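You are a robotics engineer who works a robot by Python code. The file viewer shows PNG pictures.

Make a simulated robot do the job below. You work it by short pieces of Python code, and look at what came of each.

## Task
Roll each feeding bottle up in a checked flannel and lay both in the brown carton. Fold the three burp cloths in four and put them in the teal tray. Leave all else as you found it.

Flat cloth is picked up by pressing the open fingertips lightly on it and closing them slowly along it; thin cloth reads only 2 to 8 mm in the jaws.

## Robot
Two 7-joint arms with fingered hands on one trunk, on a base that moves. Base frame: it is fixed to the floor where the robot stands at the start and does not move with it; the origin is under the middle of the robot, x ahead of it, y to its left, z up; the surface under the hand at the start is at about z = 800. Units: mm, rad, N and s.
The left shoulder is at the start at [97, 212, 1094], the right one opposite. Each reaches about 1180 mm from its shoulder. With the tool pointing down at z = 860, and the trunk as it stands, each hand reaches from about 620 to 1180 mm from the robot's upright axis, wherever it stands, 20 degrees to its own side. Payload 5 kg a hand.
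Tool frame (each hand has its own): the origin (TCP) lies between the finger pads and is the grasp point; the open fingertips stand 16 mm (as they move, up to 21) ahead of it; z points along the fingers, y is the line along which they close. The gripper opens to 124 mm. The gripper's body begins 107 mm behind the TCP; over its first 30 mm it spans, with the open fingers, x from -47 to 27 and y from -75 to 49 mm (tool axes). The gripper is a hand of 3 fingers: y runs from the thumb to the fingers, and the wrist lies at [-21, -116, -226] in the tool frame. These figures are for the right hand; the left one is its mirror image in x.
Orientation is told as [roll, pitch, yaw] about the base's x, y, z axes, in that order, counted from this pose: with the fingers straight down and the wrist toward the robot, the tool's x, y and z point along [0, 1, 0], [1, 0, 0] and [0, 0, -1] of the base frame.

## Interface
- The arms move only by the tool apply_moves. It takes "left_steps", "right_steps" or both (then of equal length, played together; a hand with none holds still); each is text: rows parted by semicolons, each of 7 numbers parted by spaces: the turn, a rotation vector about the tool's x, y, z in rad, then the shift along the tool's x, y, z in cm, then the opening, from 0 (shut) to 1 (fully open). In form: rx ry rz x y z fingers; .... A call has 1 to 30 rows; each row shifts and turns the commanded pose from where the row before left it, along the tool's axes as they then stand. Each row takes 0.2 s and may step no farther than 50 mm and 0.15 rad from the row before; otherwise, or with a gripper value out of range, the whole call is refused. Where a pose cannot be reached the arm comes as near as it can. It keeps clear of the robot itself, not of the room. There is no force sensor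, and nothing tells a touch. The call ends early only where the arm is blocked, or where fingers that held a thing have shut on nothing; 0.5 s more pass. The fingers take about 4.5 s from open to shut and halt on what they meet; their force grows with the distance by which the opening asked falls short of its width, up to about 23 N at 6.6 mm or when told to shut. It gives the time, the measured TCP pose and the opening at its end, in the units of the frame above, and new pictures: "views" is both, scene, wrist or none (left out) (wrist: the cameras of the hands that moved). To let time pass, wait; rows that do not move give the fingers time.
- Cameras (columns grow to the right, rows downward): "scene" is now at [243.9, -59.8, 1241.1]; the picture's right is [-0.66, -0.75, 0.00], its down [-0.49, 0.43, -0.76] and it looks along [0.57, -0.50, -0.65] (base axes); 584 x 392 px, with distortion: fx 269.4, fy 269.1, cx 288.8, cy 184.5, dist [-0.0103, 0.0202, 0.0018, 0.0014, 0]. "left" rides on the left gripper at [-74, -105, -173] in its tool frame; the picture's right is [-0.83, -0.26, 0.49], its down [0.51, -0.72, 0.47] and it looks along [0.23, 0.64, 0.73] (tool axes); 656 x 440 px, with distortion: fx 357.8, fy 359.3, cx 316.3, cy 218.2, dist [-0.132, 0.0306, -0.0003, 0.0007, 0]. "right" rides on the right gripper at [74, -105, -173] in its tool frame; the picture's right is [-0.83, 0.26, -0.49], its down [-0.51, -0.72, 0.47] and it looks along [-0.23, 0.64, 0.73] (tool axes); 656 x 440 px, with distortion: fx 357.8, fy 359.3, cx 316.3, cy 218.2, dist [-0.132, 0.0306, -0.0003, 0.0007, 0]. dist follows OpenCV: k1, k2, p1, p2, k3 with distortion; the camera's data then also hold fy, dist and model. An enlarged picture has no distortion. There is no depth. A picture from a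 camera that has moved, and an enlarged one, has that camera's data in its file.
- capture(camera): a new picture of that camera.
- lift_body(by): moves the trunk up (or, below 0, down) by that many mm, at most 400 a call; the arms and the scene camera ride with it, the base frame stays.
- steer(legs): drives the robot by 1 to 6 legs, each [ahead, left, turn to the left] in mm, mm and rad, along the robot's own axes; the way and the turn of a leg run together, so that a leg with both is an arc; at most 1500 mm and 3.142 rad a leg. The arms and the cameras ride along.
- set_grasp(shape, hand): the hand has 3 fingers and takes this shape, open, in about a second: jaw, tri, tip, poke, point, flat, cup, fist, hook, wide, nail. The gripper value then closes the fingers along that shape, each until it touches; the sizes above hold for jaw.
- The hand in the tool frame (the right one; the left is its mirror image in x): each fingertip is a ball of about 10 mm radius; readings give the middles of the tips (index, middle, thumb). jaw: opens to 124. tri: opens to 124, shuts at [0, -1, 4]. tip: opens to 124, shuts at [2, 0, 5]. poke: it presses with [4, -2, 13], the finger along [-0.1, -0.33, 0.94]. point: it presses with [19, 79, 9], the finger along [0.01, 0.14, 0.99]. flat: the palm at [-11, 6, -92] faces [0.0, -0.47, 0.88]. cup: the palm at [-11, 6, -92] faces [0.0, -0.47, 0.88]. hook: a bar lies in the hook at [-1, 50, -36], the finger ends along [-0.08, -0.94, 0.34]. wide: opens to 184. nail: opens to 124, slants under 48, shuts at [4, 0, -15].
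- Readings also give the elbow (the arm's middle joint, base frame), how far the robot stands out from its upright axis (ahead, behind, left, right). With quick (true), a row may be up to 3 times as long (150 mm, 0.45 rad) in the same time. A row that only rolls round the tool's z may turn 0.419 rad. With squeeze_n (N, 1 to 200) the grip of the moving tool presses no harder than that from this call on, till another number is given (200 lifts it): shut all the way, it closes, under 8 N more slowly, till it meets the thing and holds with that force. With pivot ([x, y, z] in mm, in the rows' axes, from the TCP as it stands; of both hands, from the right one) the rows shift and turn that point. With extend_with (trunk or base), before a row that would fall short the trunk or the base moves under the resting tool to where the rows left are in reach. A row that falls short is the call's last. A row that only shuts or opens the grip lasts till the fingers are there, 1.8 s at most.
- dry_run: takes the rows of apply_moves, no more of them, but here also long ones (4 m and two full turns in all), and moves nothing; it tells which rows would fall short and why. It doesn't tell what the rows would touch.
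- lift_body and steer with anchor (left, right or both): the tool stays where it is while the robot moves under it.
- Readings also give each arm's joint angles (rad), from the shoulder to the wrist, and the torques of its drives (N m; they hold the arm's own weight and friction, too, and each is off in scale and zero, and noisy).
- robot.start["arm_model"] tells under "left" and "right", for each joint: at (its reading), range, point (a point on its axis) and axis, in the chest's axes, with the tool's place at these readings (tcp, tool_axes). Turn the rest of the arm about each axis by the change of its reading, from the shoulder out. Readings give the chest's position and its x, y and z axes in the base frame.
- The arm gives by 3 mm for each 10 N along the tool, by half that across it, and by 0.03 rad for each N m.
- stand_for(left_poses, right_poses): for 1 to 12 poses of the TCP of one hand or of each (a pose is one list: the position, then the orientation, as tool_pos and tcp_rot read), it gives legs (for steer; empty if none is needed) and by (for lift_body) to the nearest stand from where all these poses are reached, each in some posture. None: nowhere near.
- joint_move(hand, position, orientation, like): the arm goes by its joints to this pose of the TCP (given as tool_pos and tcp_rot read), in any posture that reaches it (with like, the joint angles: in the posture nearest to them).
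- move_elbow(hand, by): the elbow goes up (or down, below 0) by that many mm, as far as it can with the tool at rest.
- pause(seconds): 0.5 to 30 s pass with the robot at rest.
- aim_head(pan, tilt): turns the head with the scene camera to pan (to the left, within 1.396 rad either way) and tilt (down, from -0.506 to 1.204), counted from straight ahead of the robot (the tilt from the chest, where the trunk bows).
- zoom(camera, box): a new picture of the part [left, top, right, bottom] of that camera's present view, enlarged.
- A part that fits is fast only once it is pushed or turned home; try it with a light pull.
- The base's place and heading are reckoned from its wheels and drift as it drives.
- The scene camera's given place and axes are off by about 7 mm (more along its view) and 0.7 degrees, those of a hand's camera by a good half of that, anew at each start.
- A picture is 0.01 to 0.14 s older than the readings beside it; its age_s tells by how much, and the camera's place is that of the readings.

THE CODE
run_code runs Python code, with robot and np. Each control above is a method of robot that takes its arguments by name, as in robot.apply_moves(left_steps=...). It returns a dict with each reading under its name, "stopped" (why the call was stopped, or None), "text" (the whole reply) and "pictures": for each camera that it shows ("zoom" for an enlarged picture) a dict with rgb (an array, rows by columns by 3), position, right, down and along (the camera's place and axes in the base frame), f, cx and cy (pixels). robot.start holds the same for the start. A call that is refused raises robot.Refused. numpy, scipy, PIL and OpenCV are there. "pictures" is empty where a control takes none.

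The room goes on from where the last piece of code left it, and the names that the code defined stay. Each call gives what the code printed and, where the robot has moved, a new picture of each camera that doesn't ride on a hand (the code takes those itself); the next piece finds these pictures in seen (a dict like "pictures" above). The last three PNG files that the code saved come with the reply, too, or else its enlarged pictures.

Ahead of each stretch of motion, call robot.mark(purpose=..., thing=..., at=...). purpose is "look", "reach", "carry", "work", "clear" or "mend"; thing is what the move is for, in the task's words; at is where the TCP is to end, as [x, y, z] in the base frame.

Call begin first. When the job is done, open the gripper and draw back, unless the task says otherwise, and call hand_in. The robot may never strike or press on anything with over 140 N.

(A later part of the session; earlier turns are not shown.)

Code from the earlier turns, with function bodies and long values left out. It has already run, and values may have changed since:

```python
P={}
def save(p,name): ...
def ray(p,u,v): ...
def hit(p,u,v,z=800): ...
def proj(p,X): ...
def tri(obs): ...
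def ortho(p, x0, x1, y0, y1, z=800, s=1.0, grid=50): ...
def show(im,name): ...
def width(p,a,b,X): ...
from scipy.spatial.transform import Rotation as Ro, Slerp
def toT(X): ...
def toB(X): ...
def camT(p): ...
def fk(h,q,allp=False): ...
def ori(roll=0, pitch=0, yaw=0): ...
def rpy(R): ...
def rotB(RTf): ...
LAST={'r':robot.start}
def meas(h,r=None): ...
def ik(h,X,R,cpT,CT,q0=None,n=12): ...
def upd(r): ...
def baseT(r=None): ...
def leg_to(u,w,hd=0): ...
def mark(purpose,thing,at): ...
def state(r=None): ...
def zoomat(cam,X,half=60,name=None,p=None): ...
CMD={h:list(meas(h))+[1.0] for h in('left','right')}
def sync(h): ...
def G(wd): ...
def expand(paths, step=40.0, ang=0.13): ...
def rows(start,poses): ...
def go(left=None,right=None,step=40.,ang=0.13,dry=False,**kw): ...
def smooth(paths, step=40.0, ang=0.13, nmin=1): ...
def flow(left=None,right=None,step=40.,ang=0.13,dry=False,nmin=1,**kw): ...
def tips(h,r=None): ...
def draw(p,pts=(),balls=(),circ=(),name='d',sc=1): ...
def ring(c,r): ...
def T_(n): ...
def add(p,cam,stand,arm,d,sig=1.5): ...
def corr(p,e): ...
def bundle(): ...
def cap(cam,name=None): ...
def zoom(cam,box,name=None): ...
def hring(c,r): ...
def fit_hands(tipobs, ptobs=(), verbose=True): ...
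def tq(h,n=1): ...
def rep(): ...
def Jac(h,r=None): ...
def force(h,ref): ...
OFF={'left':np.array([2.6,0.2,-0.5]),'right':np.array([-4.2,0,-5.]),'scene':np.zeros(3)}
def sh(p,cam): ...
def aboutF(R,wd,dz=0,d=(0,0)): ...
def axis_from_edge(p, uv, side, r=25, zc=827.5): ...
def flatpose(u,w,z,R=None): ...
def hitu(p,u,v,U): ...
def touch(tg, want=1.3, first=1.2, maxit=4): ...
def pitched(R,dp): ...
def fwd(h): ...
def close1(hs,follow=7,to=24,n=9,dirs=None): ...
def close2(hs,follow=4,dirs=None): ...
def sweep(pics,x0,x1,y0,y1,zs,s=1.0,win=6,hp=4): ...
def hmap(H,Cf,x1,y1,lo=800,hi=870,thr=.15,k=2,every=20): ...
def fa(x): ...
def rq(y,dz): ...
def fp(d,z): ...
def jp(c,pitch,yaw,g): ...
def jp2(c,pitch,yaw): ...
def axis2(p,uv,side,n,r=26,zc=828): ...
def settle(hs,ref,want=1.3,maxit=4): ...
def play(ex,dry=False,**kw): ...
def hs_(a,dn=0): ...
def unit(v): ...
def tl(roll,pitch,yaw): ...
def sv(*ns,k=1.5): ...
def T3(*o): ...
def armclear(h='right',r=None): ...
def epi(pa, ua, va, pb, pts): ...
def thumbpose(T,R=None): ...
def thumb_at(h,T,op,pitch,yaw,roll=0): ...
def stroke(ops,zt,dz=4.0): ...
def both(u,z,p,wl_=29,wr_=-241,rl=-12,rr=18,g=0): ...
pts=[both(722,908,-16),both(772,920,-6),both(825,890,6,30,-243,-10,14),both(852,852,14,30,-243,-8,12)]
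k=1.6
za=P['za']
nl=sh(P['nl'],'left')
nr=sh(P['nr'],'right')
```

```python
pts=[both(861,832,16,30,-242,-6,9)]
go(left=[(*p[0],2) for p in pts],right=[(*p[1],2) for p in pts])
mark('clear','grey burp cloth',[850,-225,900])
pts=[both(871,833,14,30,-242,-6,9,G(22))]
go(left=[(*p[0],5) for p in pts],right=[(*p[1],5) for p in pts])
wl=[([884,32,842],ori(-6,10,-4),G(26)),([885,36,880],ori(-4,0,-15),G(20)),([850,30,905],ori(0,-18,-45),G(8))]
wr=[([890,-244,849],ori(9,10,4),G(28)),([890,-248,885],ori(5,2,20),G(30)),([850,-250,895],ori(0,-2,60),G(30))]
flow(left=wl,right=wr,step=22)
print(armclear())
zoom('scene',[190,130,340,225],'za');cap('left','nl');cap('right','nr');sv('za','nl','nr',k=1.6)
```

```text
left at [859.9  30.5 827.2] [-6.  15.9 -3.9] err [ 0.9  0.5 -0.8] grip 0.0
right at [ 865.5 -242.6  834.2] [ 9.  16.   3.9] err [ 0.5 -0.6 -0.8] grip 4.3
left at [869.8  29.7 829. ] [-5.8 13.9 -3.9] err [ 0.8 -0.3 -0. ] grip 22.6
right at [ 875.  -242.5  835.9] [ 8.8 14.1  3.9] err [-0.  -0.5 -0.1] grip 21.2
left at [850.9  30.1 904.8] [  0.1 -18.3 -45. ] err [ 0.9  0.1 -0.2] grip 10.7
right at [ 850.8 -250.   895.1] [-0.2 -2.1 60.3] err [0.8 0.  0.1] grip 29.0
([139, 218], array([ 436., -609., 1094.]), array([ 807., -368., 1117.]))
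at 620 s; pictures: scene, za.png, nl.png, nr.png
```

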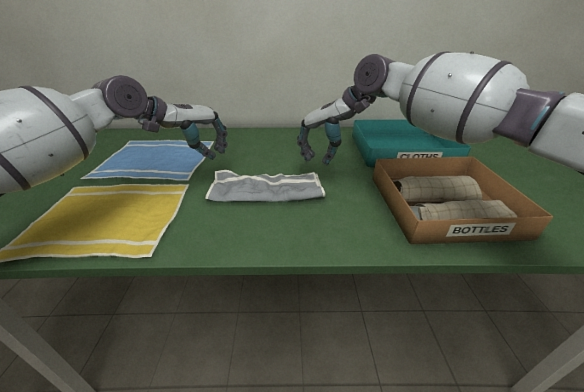

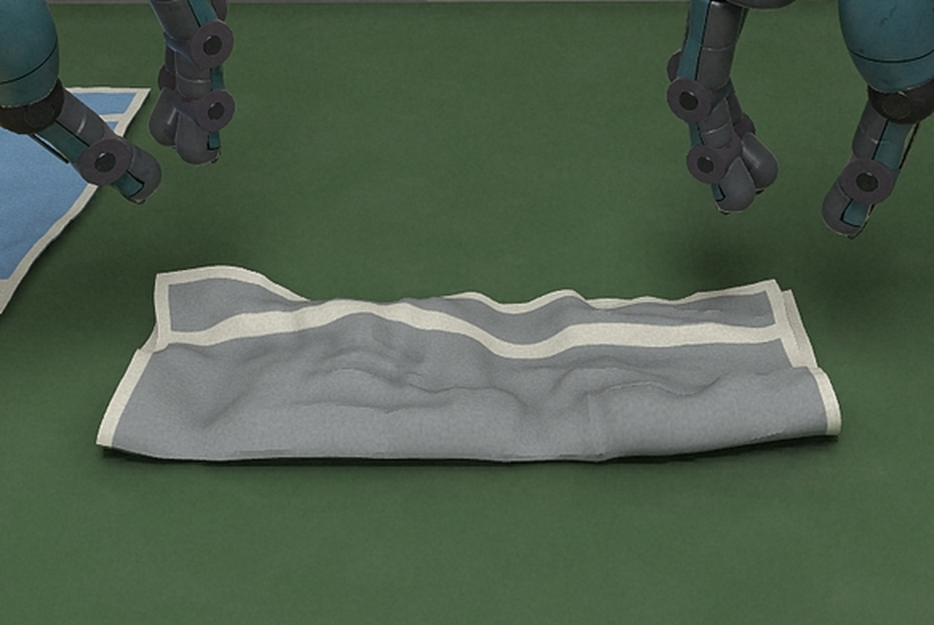

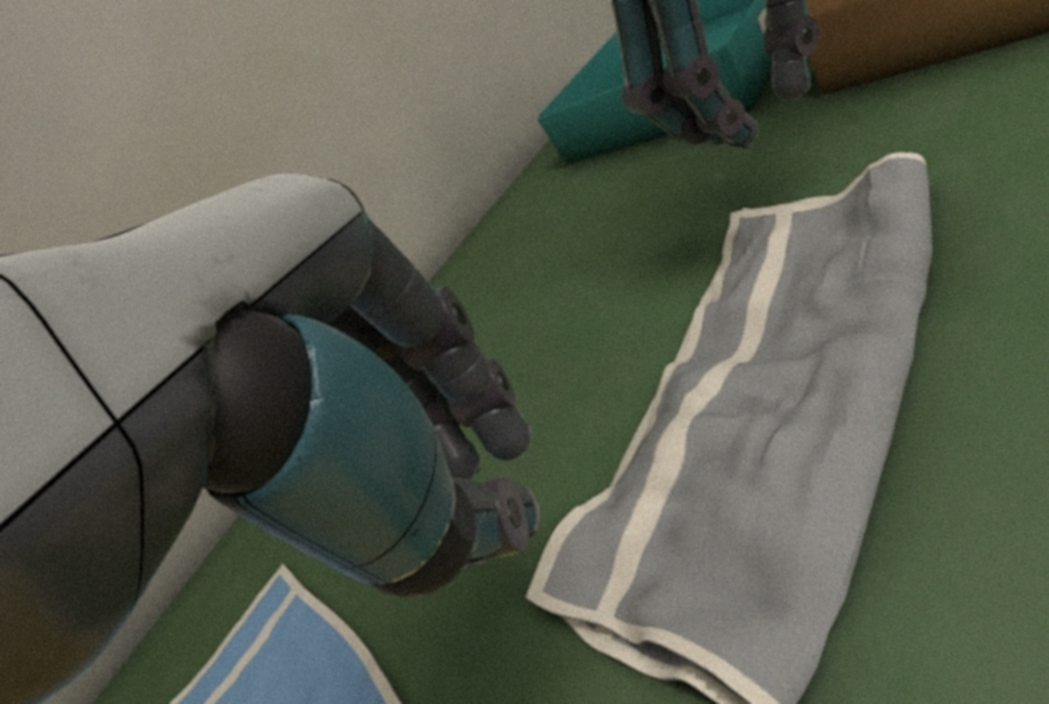

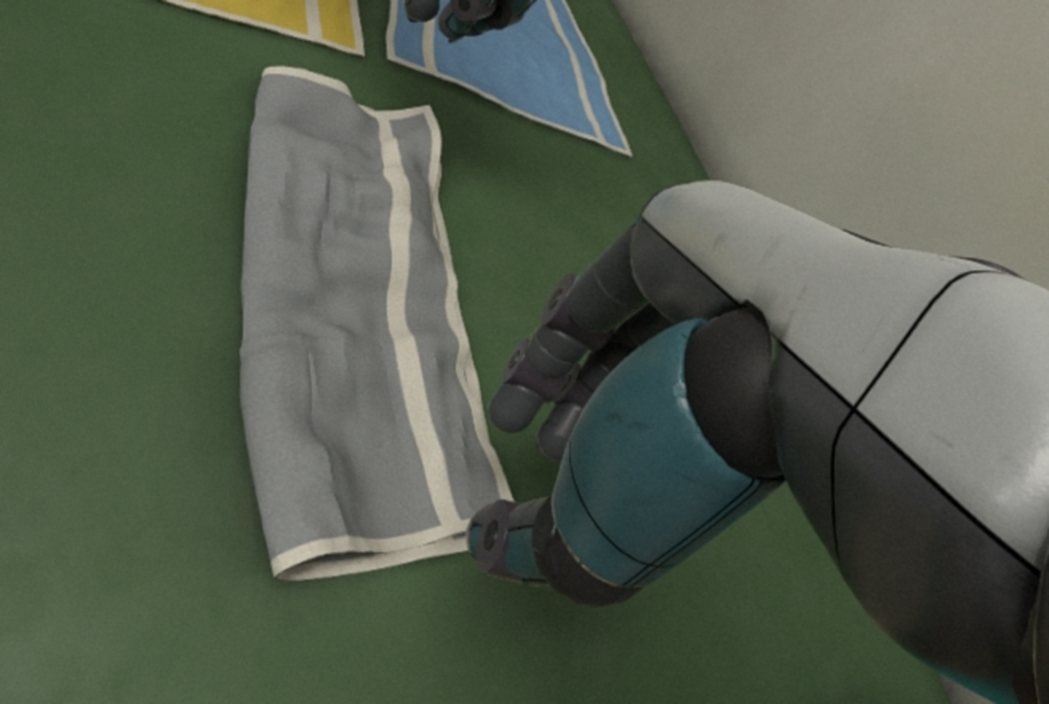

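```python
k=1.6;za=P['za'];nr=sh(P['nr'],'right')
print('low edge',hit(nr,400/k,565/k,805),hit(nr,460/k,553/k,805),'top edge',hit(nr,400/k,548/k,812),hit(nr,450/k,538/k,810))
print(go(right=[([835,-100,928],ori(0,5,90),0),([835,5,845],ori(0,22,90),0)],dry=True)['text'].split('\n')[0][:150])
mark('reach','grey burp cloth, right edge',[838,-241,838])
RL=ori(0,-33,-80)
flow(right=[([842,-246,868],ori(0,-2.5,82),G(32)),([838,-241,838],ori(0,-2.5,90),G(32))],left=[([825,-30,885],ori(0,-28,-68),0),([808,-72,858],RL,0)],step=20)
print(tips('right')+OFF['right'],tips('left')+OFF['left'],armclear())
zoom('right',[150,200,450,410],'zc');zoomat('scene',[830,-170,820],55,'za');sv('za','zc',k=1.6)
```

```text
low edge [ 829.3  -267.79  805.  ] [ 860.9  -265.07  805.  ] top edge [ 827.47 -261.49  812.  ] [ 854.26 -258.45  810.  ]
9 rows: every row is in reach
right fingertips at the last pose, as now bent (base frame): [[800.0, -214.0, 831.0], [823.0, -221.0, 831.0], [795.0, -260.0, 851.0]]
every row is in reach
left at [808.8 -72.3 857.3] [  0.1 -33.1 -80.1] err [ 0.8 -0.3 -0.7] grip 0.0
right at [ 838.5 -240.3  837.6] [-0.1 -2.8 90. ] err [ 0.5  0.7 -0.4] grip 31.0
[[ 827.29 -215.06  828.42]
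 [ 850.29 -214.48  828.69]
 [ 834.88 -265.99  827.74]] [[804.27 -82.82 857.  ]
 [827.88 -76.16 855.18]
 [809.71 -68.03 850.27]] ([86, 145], array([ 458., -554., 1048.]), array([ 859., -367., 1058.]))
at 622 s; pictures: scene, za.png, za.png, zc.png
```

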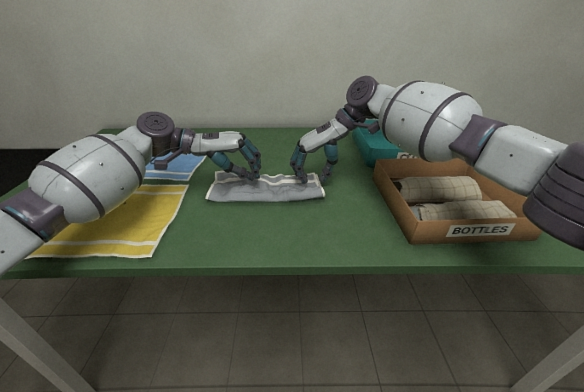

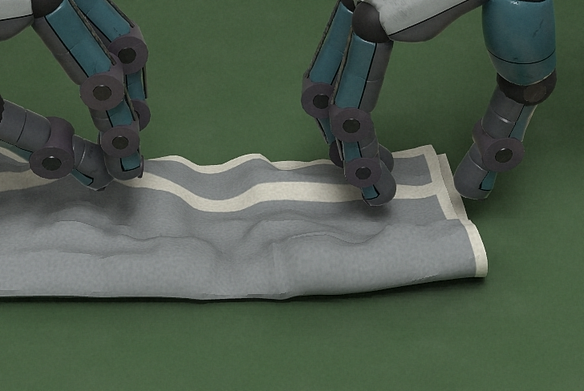

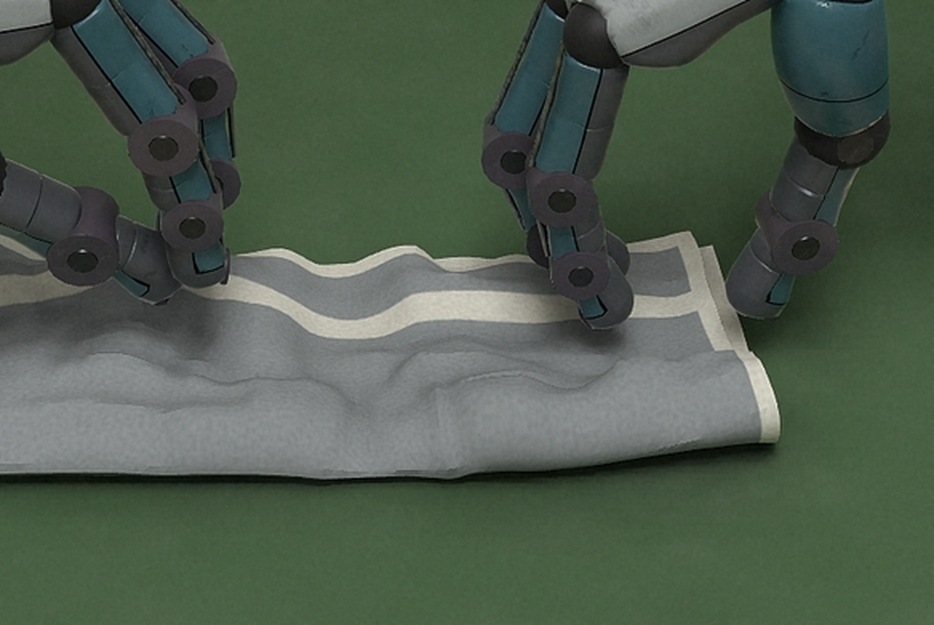

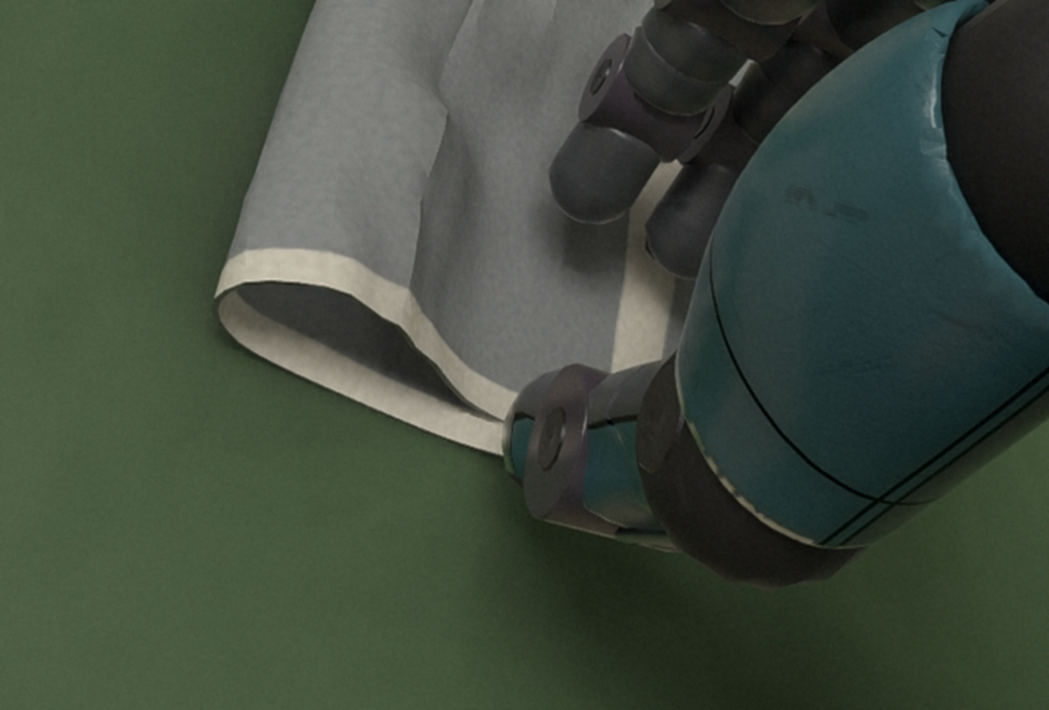

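```python
mark('work','grey burp cloth, right edge',[838,-240,823])
print(touch({'right':([838,-240],823.0,ori(0,-3,90))},want=1.6))
X=CMD['right'][0].copy()
go(right=[(X+[0,8,-0.2],pitched(CMD['right'][1],-0.8),G(14),6)],left=[([808,-72,826],RL,0,6)],squeeze_n=6)
print(tips('right')+OFF['right'],tips('left')+OFF['left'])
zoom('right',[150,200,450,410],'zc');zoomat('scene',[830,-220,820],35,'za');sv('za','zc',k=1.6)
```

```text
right at [ 838.4 -240.1  823.5] [-0.1 -3.1 89.9] err [ 0.4 -0.1  1.7] grip 31.3
   right z 823.5 err 1.7 F 3.8
{'right': np.float64(823.4999999999999)}
left at [808.4 -71.7 825.6] [  0.1 -33.  -80. ] err [ 0.4  0.3 -0.4] grip 0.0
right at [ 838.4 -232.   822.5] [-0.1 -3.5 89.9] err [0.4 0.  0.9] grip 16.8
[[ 826.61 -216.29  815.14]
 [ 850.81 -214.7   814.78]
 [ 834.27 -245.84  814.95]] [[803.9  -82.22 825.28]
 [827.5  -75.51 823.46]
 [809.31 -67.4  818.58]]
at 625 s; pictures: scene, za.png, za.png, zc.png
```

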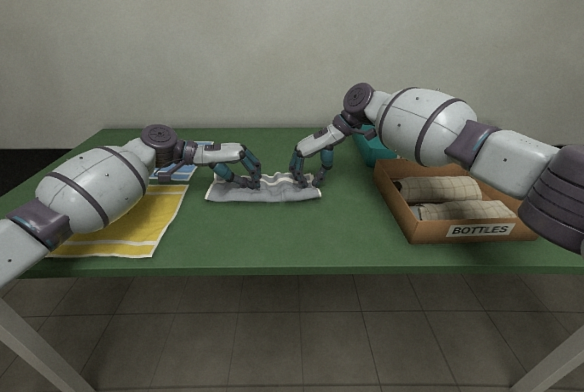

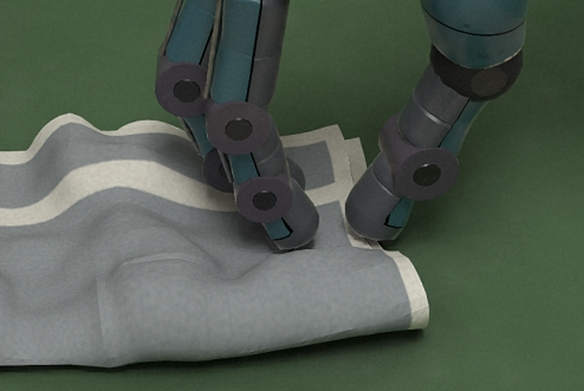

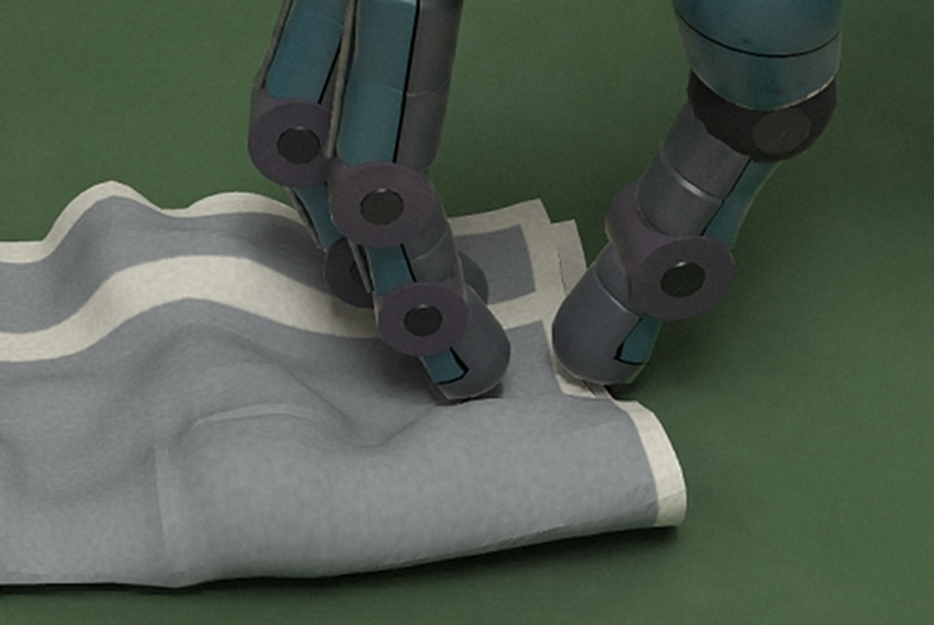

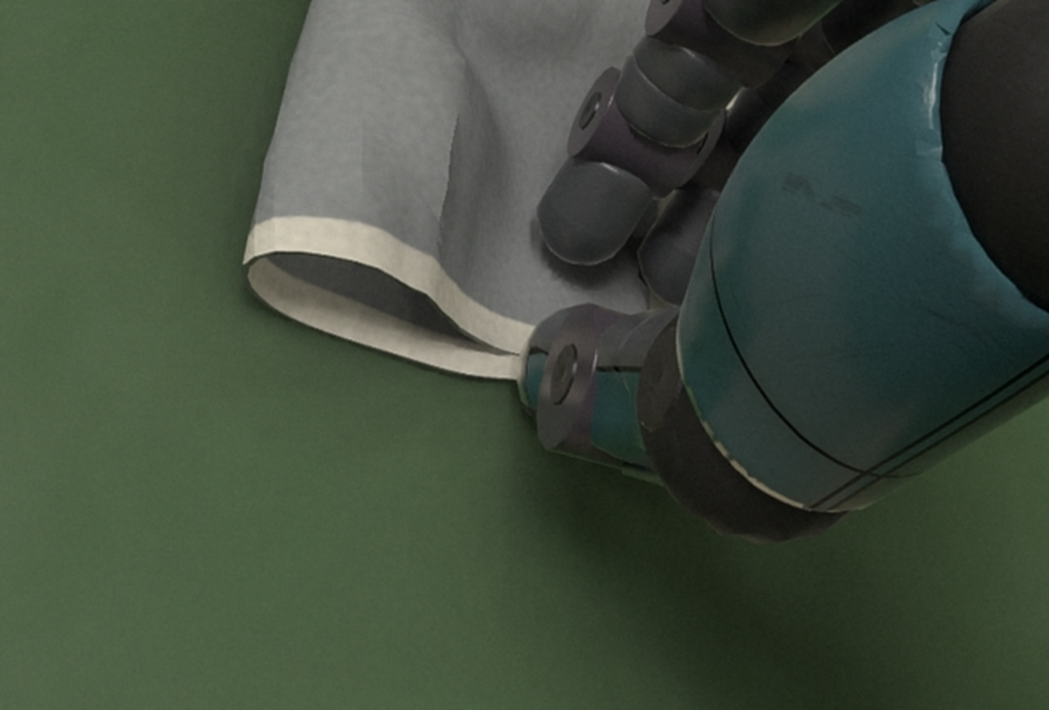

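```python
mark('mend','grey burp cloth, right edge',[838,-218,823])
a1=thumb_at('right',[834.3,-249,813.2],22,-9,90);a2=thumb_at('right',[834.3,-256,813.0],46,-6,90);a3=thumb_at('right',[834.3,-256,812.6],46,-1.2,90)
go(right=[(*a1,2),(*a2,5),(*a3,2)],squeeze_n=8)
ref=LAST['r'];settle(['right'],ref,want=1.8)
print(tips('right')+OFF['right'])
zoomat('scene',[830,-220,820],35,'zb')
X=CMD['right'][0].copy()
go(right=[(X+[0,11,-0.2],pitched(CMD['right'][1],-0.5),G(22),7)],squeeze_n=6)
print(tips('right')+OFF['right'])
zoom('right',[150,200,450,410],'zc');zoomat('scene',[830,-220,820],35,'za');sv('zb','za','zc',k=1.6)
```

```text
right at [ 838.3 -222.8  822.7] [ 0.  -1.2 89.9] err [-0.2 -0.3  1.1] grip 49.3
   right z 822.7 err 1.1 F 0.0
[[ 826.08 -190.09  813.49]
 [ 850.58 -189.83  813.69]
 [ 833.69 -262.21  813.17]]
right at [ 838.8 -211.7  821.8] [ 0.  -1.7 89.9] err [ 0.3 -0.2  0.4] grip 28.7
[[ 826.69 -191.8   813.9 ]
 [ 850.6  -188.71  813.39]
 [ 833.64 -234.12  813.53]]
at 629 s; pictures: scene, zb.png, za.png, zc.png
```

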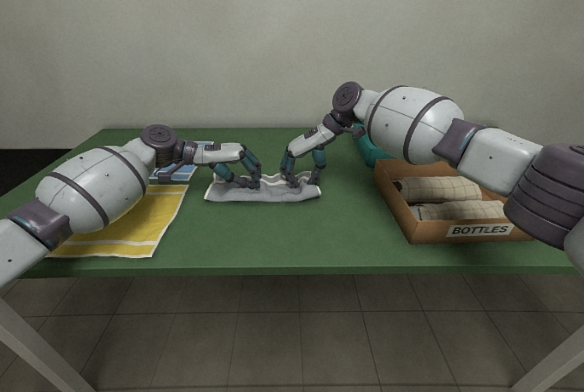

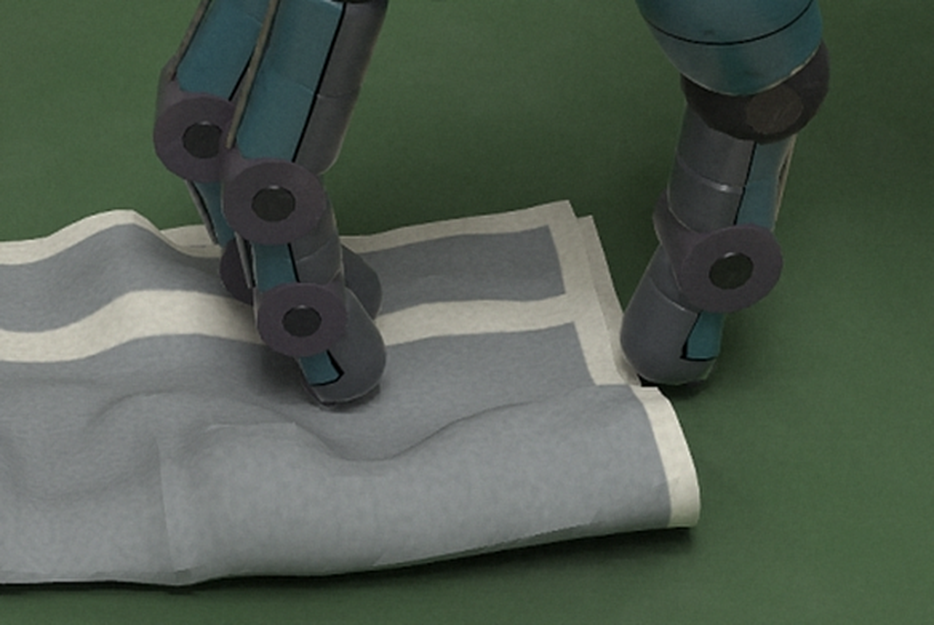

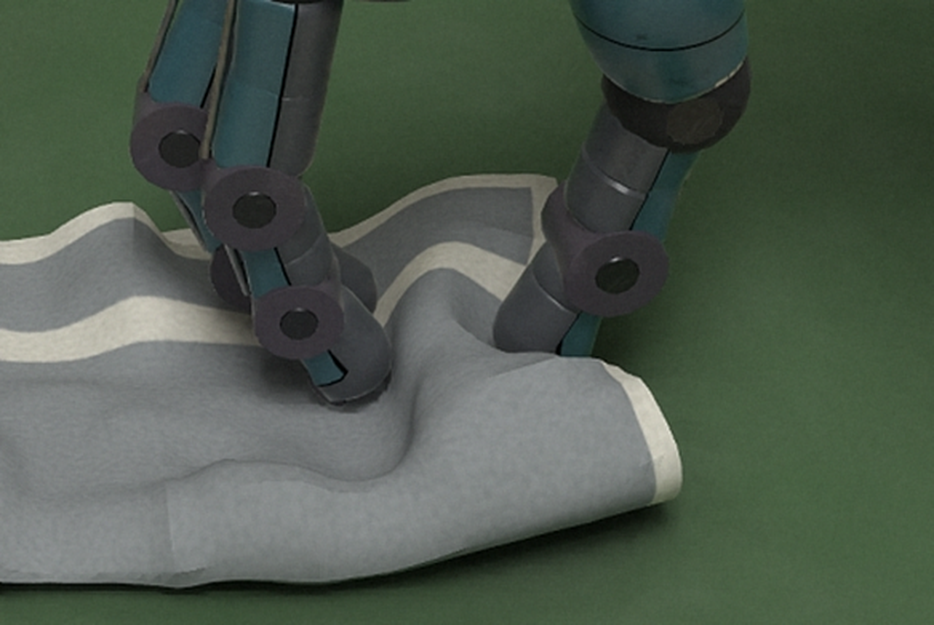

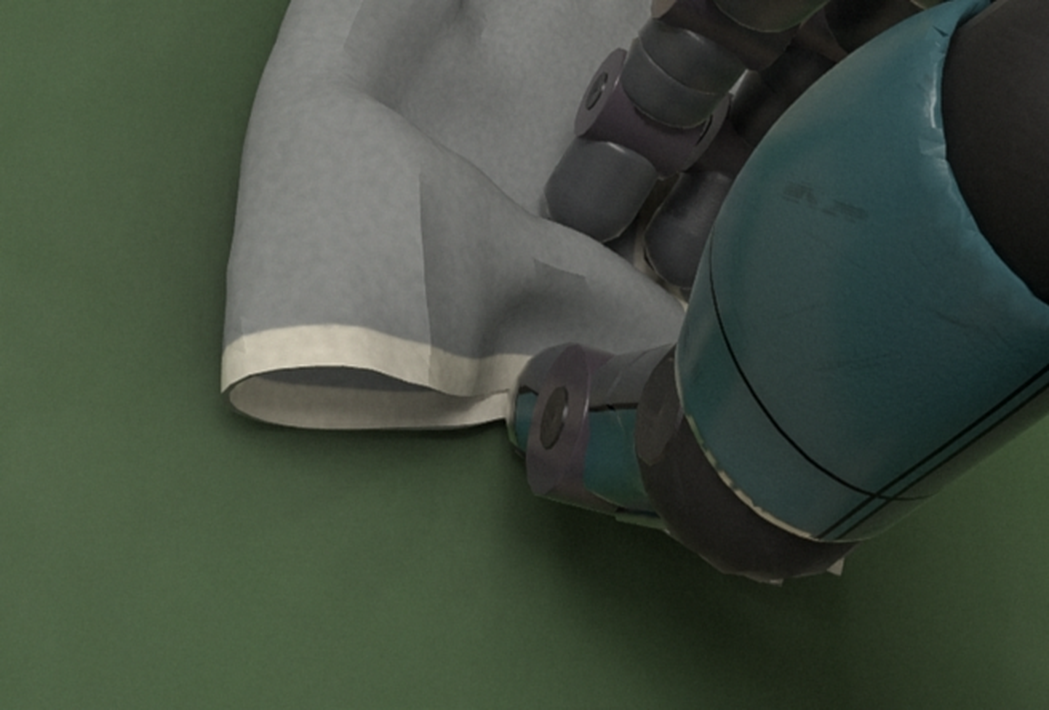

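```python
X=CMD['right'][0].copy()
go(right=[(X+[0,9,-0.3],pitched(CMD['right'][1],-0.9),0,6),(X+[0,9,0],None,0,2)],squeeze_n=8)
print(LAST['r']['right_fingertips'])
go(right=[(X+[0,9,0.8],None,0,2)],squeeze_n=14)
print(LAST['r']['right_fingertips'])
flow(right=[([838,-203,852],ori(0,-4,90),0),([838,-186,885],ori(0,-2,90),0)],step=18)
print(LAST['r']['right_fingertips'],tips('left')+OFF['left'])
zoom('right',[130,170,470,430],'zc');zoomat('scene',[830,-150,840],55,'za');sv('za','zc',k=1.6)
```

```text
right at [ 838.9 -202.3  821.7] [ 0.  -2.7 89.9] err [0.4 0.2 0.3] grip 9.9
[[8.5, 10.7, 3.0], [-15.8, 11.6, 4.5], [0.1, -10.9, 1.9]]
right at [ 838.8 -202.1  822.5] [ 0.  -2.7 89.9] err [0.3 0.4 0.3] grip 5.5
[[7.3, 10.0, 4.6], [-15.1, 9.4, 2.9], [1.2, -9.9, 2.0]]
right at [ 838.2 -186.1  884.8] [-0.1 -2.  89.9] err [ 0.2 -0.1 -0.2] grip 2.0
[[8.8, 9.2, 4.9], [-14.9, 6.6, 3.5], [0.6, -10.2, 3.1]] [[803.87 -82.12 824.98]
 [828.04 -75.22 823.11]
 [811.21 -67.28 818.72]]
at 633 s; pictures: scene, za.png, za.png, zc.png
```

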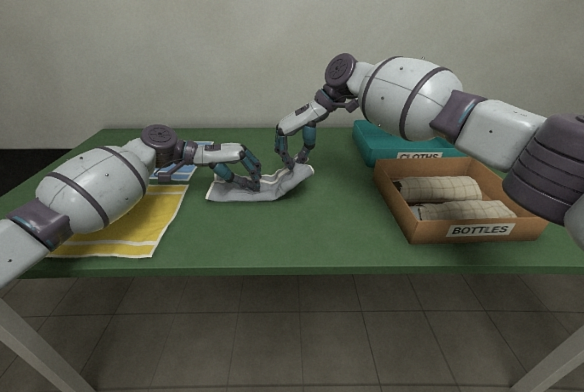

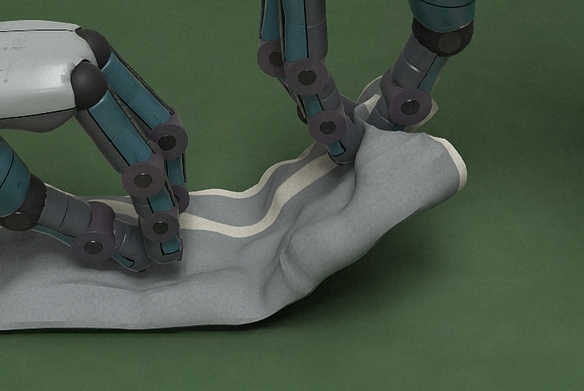

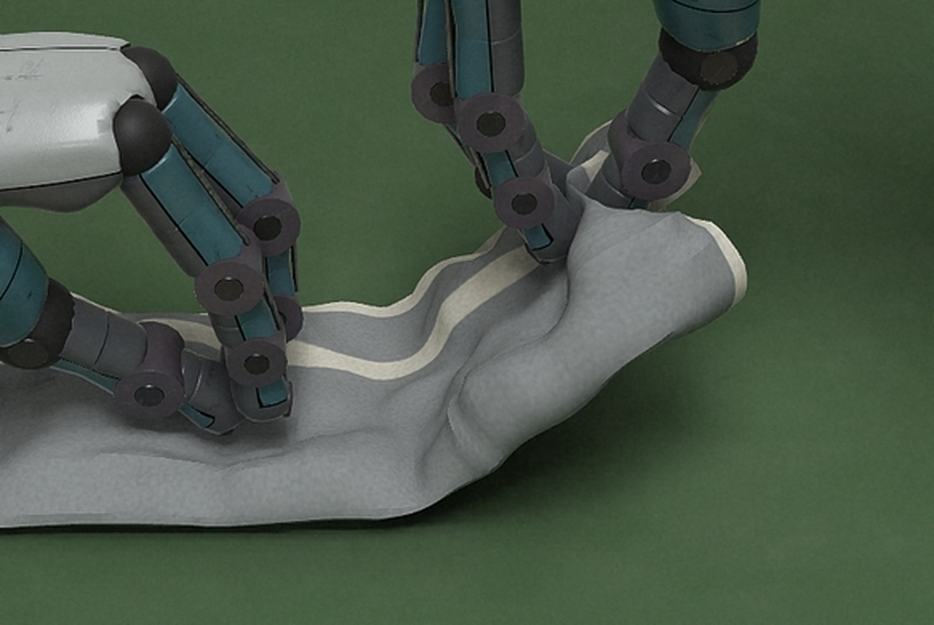

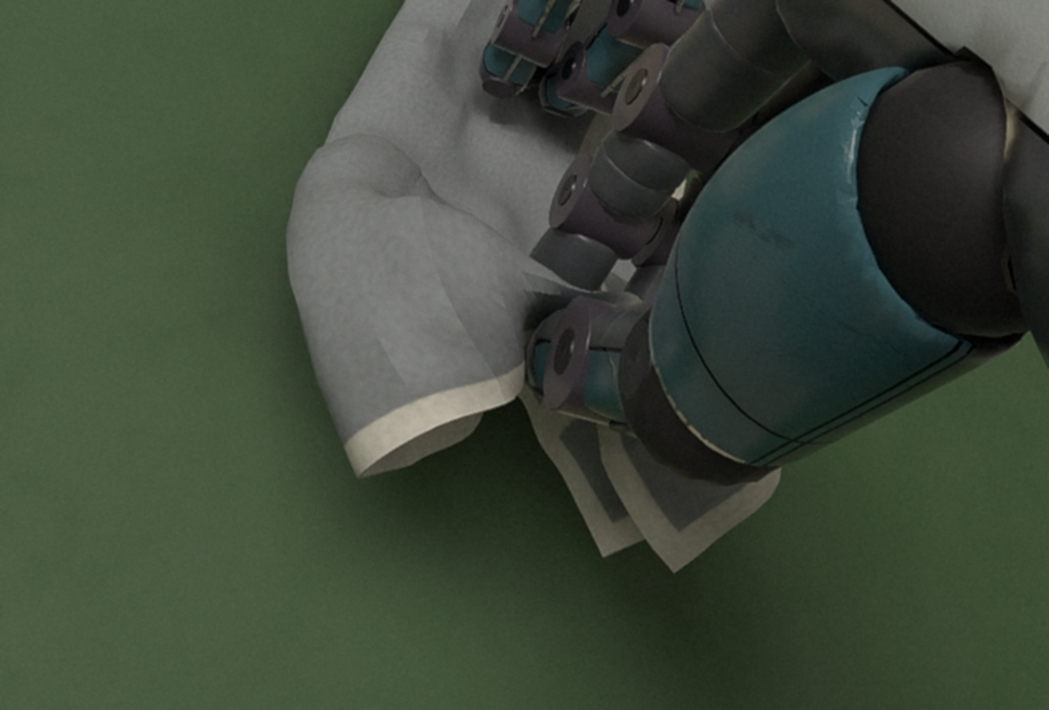

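```python
mark('work','grey burp cloth, second fold',[836,-28,884])
go(right=[([838,-150,916],ori(0,2,90),0,2)])
Lx=CMD['left'][0].copy()
wr=[([838,-135,921],ori(0,6,90),0),([837,-95,922],ori(0,14,90),0),([836,-55,905],ori(0,22,90),0),([836,-26,882],ori(0,26,90),0)]
wl=[(Lx+[0,22,16],None,0),(Lx+[-8,95,40],None,0),(Lx+[-20,170,55],ori(0,-33,-72),0),(Lx+[-30,235,65],ori(0,-33,-65),0)]
print(flow(right=wr,left=wl,dry=True)['text'].split('\n')[0][:200])
flow(right=wr,left=wl,step=30,squeeze_n=14)
print(LAST['r']['right_fingertips'])
zoom('right',[100,170,470,440],'zc');zoomat('scene',[830,-40,850],55,'za');zoomat('left',[830,-30,850],110,'zb');sv('za','zb','zc',k=1.6)
```

```text
right at [ 838.3 -150.8  915.9] [ 0.1  2.1 89.9] err [ 0.3 -0.8 -0.1] grip 1.7
7 rows: every row is in reach
left fingertips at the last pose, as now bent (base frame): [[785.0, -78.0, 891.0], [810.0, -72.0, 889.0], [793.0, -63.0, 884.0]]
right fingertips at the last pose, as now bent (base frame): [[787.0, -257.0, 874.0], [809.0, -266.0, 877.0], [790.0, -275.0, 884.0]]
every row is in reach
left at [778.8 163.8 890.1] [  0.1 -32.9 -65.1] err [ 0.8  0.8 -0.9] grip 0.0
right at [836.5 -25.4 882.4] [-0.2 25.8 89.9] err [0.5 0.6 0.4] grip 1.7
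[[8.8, 9.2, 4.9], [-14.7, 6.1, 2.8], [0.6, -10.2, 3.1]]
at 638 s; pictures: scene, za.png, zb.png, zc.png
```

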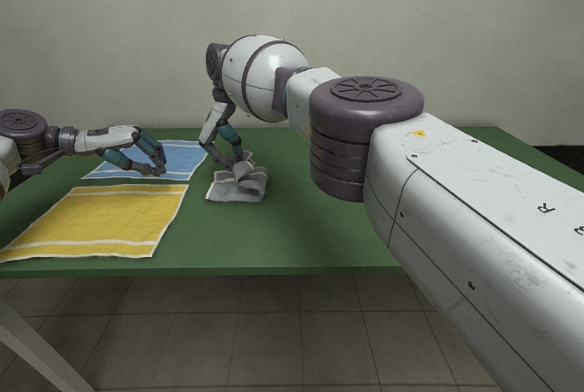

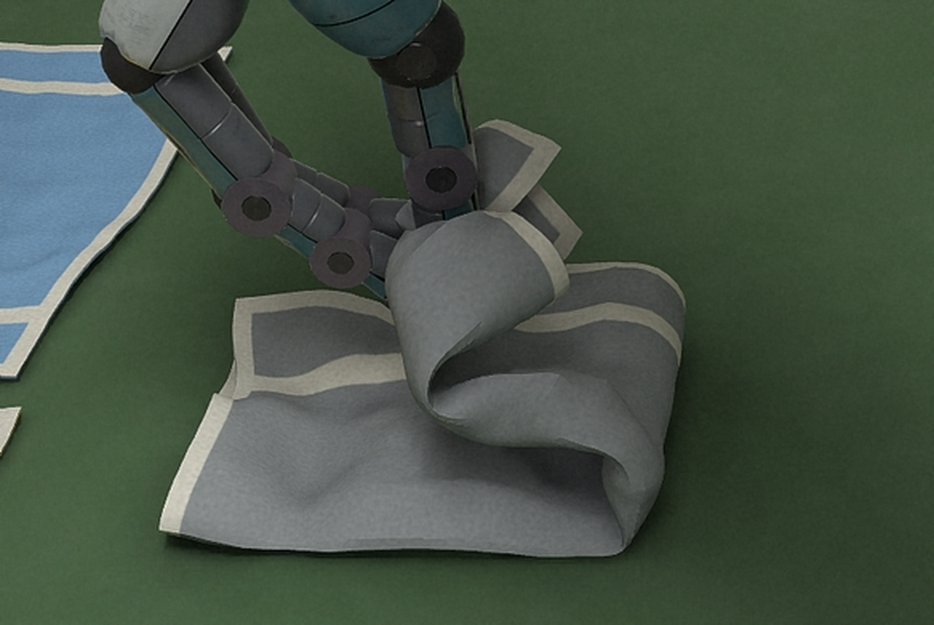

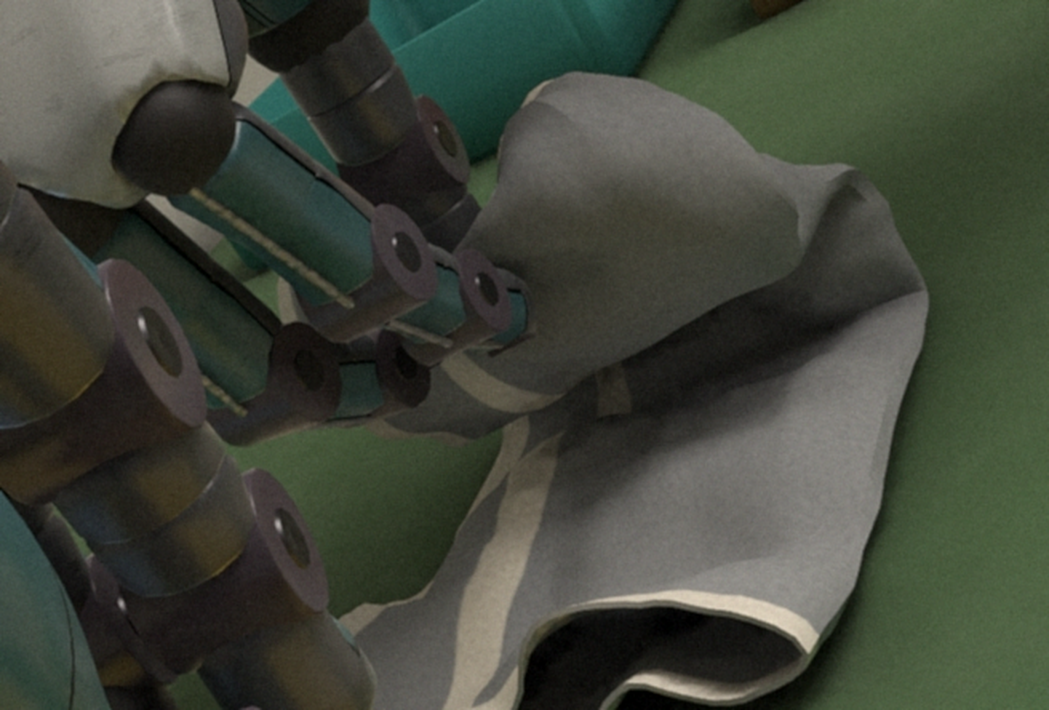

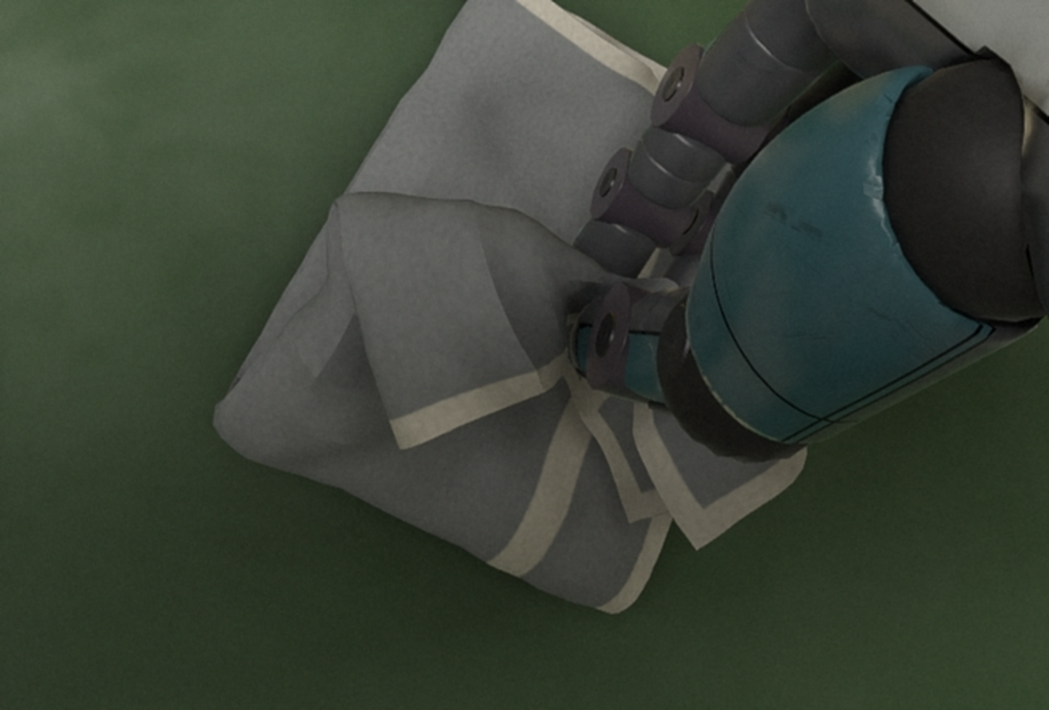

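```python
go(right=[([836,-8,874],ori(0,26,90),0,1),([836,-6,876],ori(0,26,90),G(44),8)])
zoom('right',[100,170,470,440],'zc');zoomat('scene',[830,-40,840],55,'za');zoomat('left',[830,-30,840],110,'zb');sv('za','zb','zc',k=1.6)
```

```text
right at [834.2  -5.5 876. ] [-0.1 25.8 89.9] err [-1.8  0.5 -0. ] grip 42.6
at 643 s; pictures: scene, za.png, zb.png, zc.png
```

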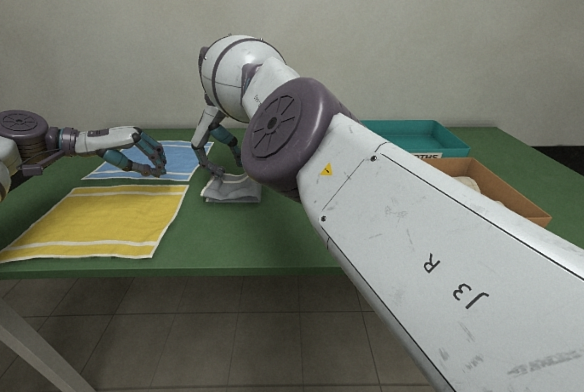

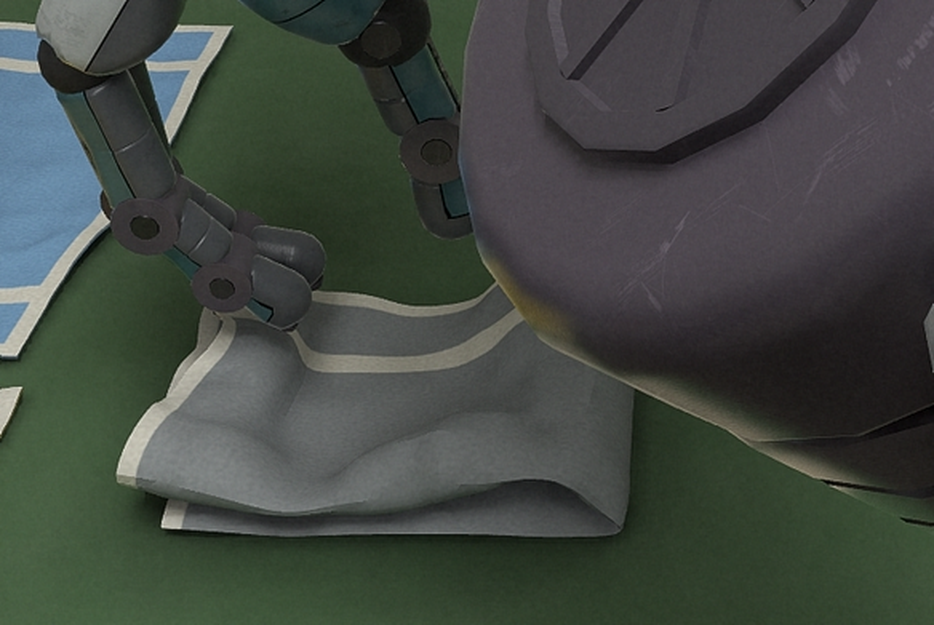

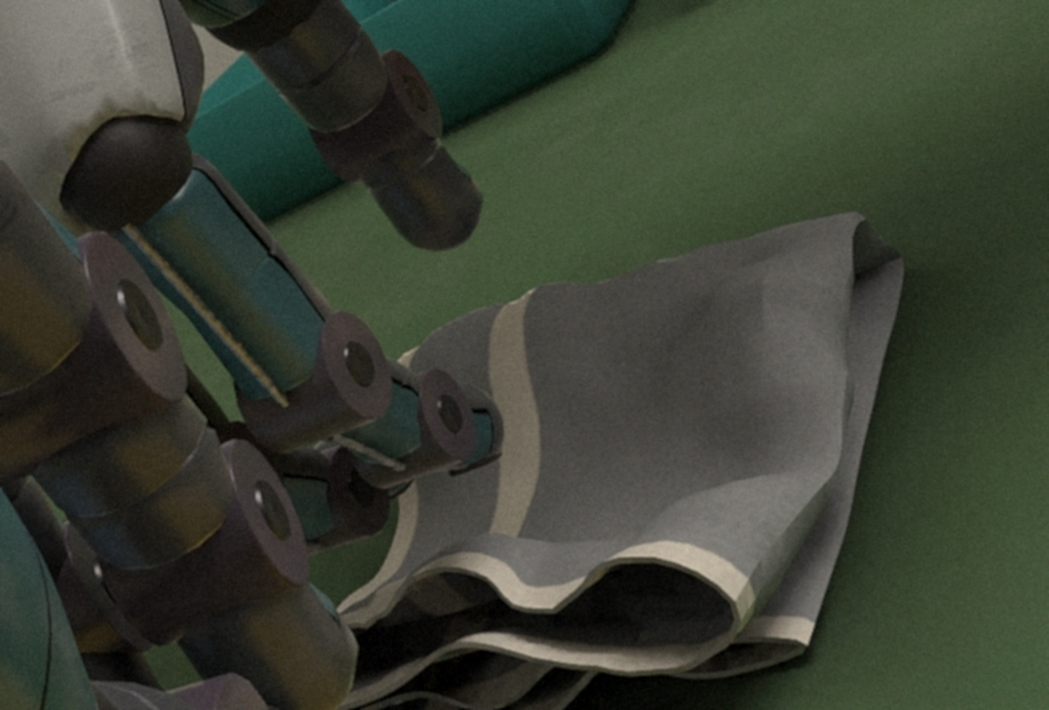

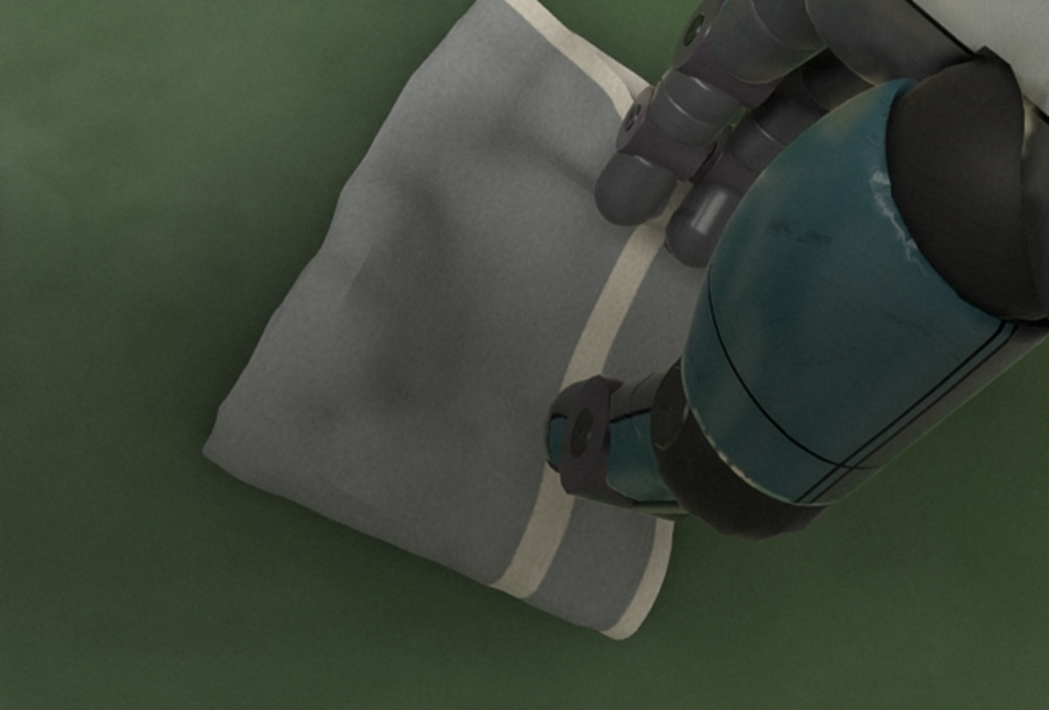

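```python
def pose(X,R): return [*toB(X),*rotB(R)]
Lp=[pose([625,415,816],ori(0,-2,-4)),pose([800,415,875],ori(0,22,-4)),pose([1105,415,816],ori(0,0,-4)),pose([925,415,875],ori(0,-30,-4)),pose([760,320,826],ori(0,-33,-80)),pose([960,320,826],ori(0,-33,-80))]
Rp_=[pose([625,155,823],ori(0,-2,4)),pose([800,155,875],ori(0,22,4)),pose([1105,155,823],ori(0,0,4)),pose([925,155,875],ori(0,-30,4)),pose([785,150,823],ori(0,-2,90)),pose([785,385,875],ori(0,25,90)),pose([930,150,823],ori(0,-2,90)),pose([930,385,875],ori(0,25,90))]
r_=robot.stand_for(left_poses=Lp,right_poses=Rp_);print(r_['text'])
print(LAST['r']['stands out'])
```

```text
legs: [[600.0, 150.0, 0.0]]
by: 200.0
[990.0, 300.0, 690.0, 300.0]
at 643 s; pictures: scene
```

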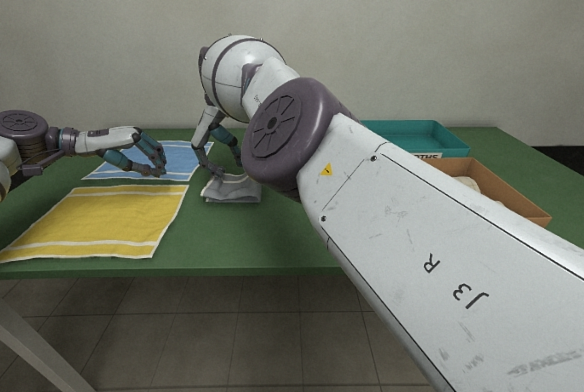

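```python
import io,contextlib
def reach(h,X,R,base):
    b0=baseT(LAST['r'])[0];Xs=np.array(X,float)-[base[0]-b0[0],base[1]-b0[1],0]
    s=CMD[h];mid=[( (s[0]+Xs)/2+[0,0,60]),Slerp([0,1],Ro.from_matrix([s[1],R]))(0.5).as_matrix(),s[2]]
    t=robot.dry_run(**{h+'_steps':rows(s,[mid,[Xs,R,s[2]]])})['text']
    return 'ok' if 'every row is in reach' in t else t.split('\n')[0][30:150]
tests=[('left',[625,415,816],(0,-2,-4)),('left',[800,415,875],(0,22,-4)),('left',[1105,415,816],(0,0,-4)),('left',[925,415,875],(0,-30,-4)),('left',[760,320,826],(0,-33,-80)),('left',[960,320,826],(0,-33,-80)),
('right',[625,155,823],(0,-2,4)),('right',[1105,155,823],(0,0,4)),('right',[785,150,823],(0,-2,90)),('right',[785,385,875],(0,25,90)),('right',[930,150,823],(0,-2,90)),('right',[930,385,875],(0,25,90))]
for base in ((0,260),(40,280)):
    print(base)
    for h,X,o_ in tests: print('  ',h,X,o_,reach(h,X,ori(*o_),base))
```

```text
(0, 260)
   left [625, 415, 816] (0, -2, -4) ok
   left [800, 415, 875] (0, 22, -4) w 2 (row 2: the arm would meet the other arm; short by 41.0 mm and 0.244 rad; the last pose is in reach with the trunk m
   left [1105, 415, 816] (0, 0, -4) w 2 (row 2: the arm would meet the other arm; short by 63.0 mm and 0.209 rad; the last pose is in reach with the trunk m
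   left [925, 415, 875] (0, -30, -4) ok
   left [760, 320, 826] (0, -33, -80) ok
   left [960, 320, 826] (0, -33, -80) w 2 (row 2: the arm would meet the other arm; short by 47.0 mm and 0.035 rad; the last pose is in reach with the trunk m
   right [625, 155, 823] (0, -2, 4) ok
   right [1105, 155, 823] (0, 0, 4) ok
   right [785, 150, 823] (0, -2, 90) ok
   right [785, 385, 875] (0, 25, 90) ok
   right [930, 150, 823] (0, -2, 90) ok
   right [930, 385, 875] (0, 25, 90) ok
(40, 280)
   left [625, 415, 816] (0, -2, -4) ok
   left [800, 415, 875] (0, 22, -4) w 2 (row 2: the arm would meet the other arm; short by 39.0 mm and 0.209 rad; the last pose is in reach with the trunk m
   left [1105, 415, 816] (0, 0, -4) w 2 (row 2: the arm would meet the other arm; short by 73.0 mm and 0.262 rad; the last pose is in reach with the trunk m
   left [925, 415, 875] (0, -30, -4) ok
   left [760, 320, 826] (0, -33, -80) ok
   left [960, 320, 826] (0, -33, -80) w 2 (row 2: the arm would meet the other arm; short by 59.0 mm and 0.052 rad; the last pose is in reach with the trunk m
   right [625, 155, 823] (0, -2, 4) ok
   right [1105, 155, 823] (0, 0, 4) ok
   right [785, 150, 823] (0, -2, 90) ok
   right [785, 385, 875] (0, 25, 90) ok
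   right [930, 150, 823] (0, -2, 90) ok
   right [930, 385, 875] (0, 25, 90) ok
at 643 s; pictures: scene
```

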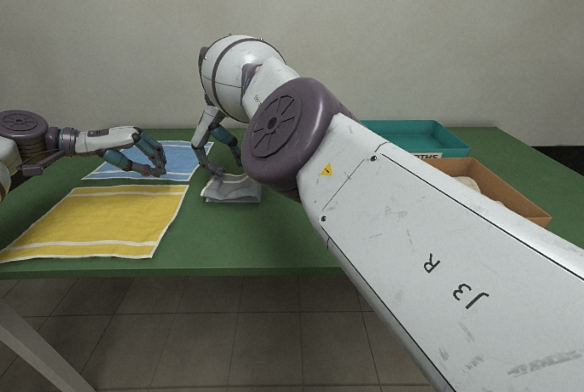

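```python
import inspect
state()
p=cap('scene','s0'); sv('s0',k=2)
```

```text
left [778.9 163.9 890.2] [  0.1 -32.9 -65.2] grip 0.0 jaw q [ 1.62  0.99 -0.85  1.32  2.29 -1.05 -1.18] elbow [268. 424. 968.]
right [834.2  -5.5 876. ] [-0.1 25.8 89.9] grip 42.6 jaw q [ 2.29 -0.36 -2.39  0.17  2.6  -1.45 -1.11] elbow [ 451. -192. 1119.]
t 642.8 base (array([ -86.99, -169.36]), np.float64(-0.004402838989451652)) chest [  -4. -173. 1113.]
at 643 s; pictures: s0.png, s0.png
```

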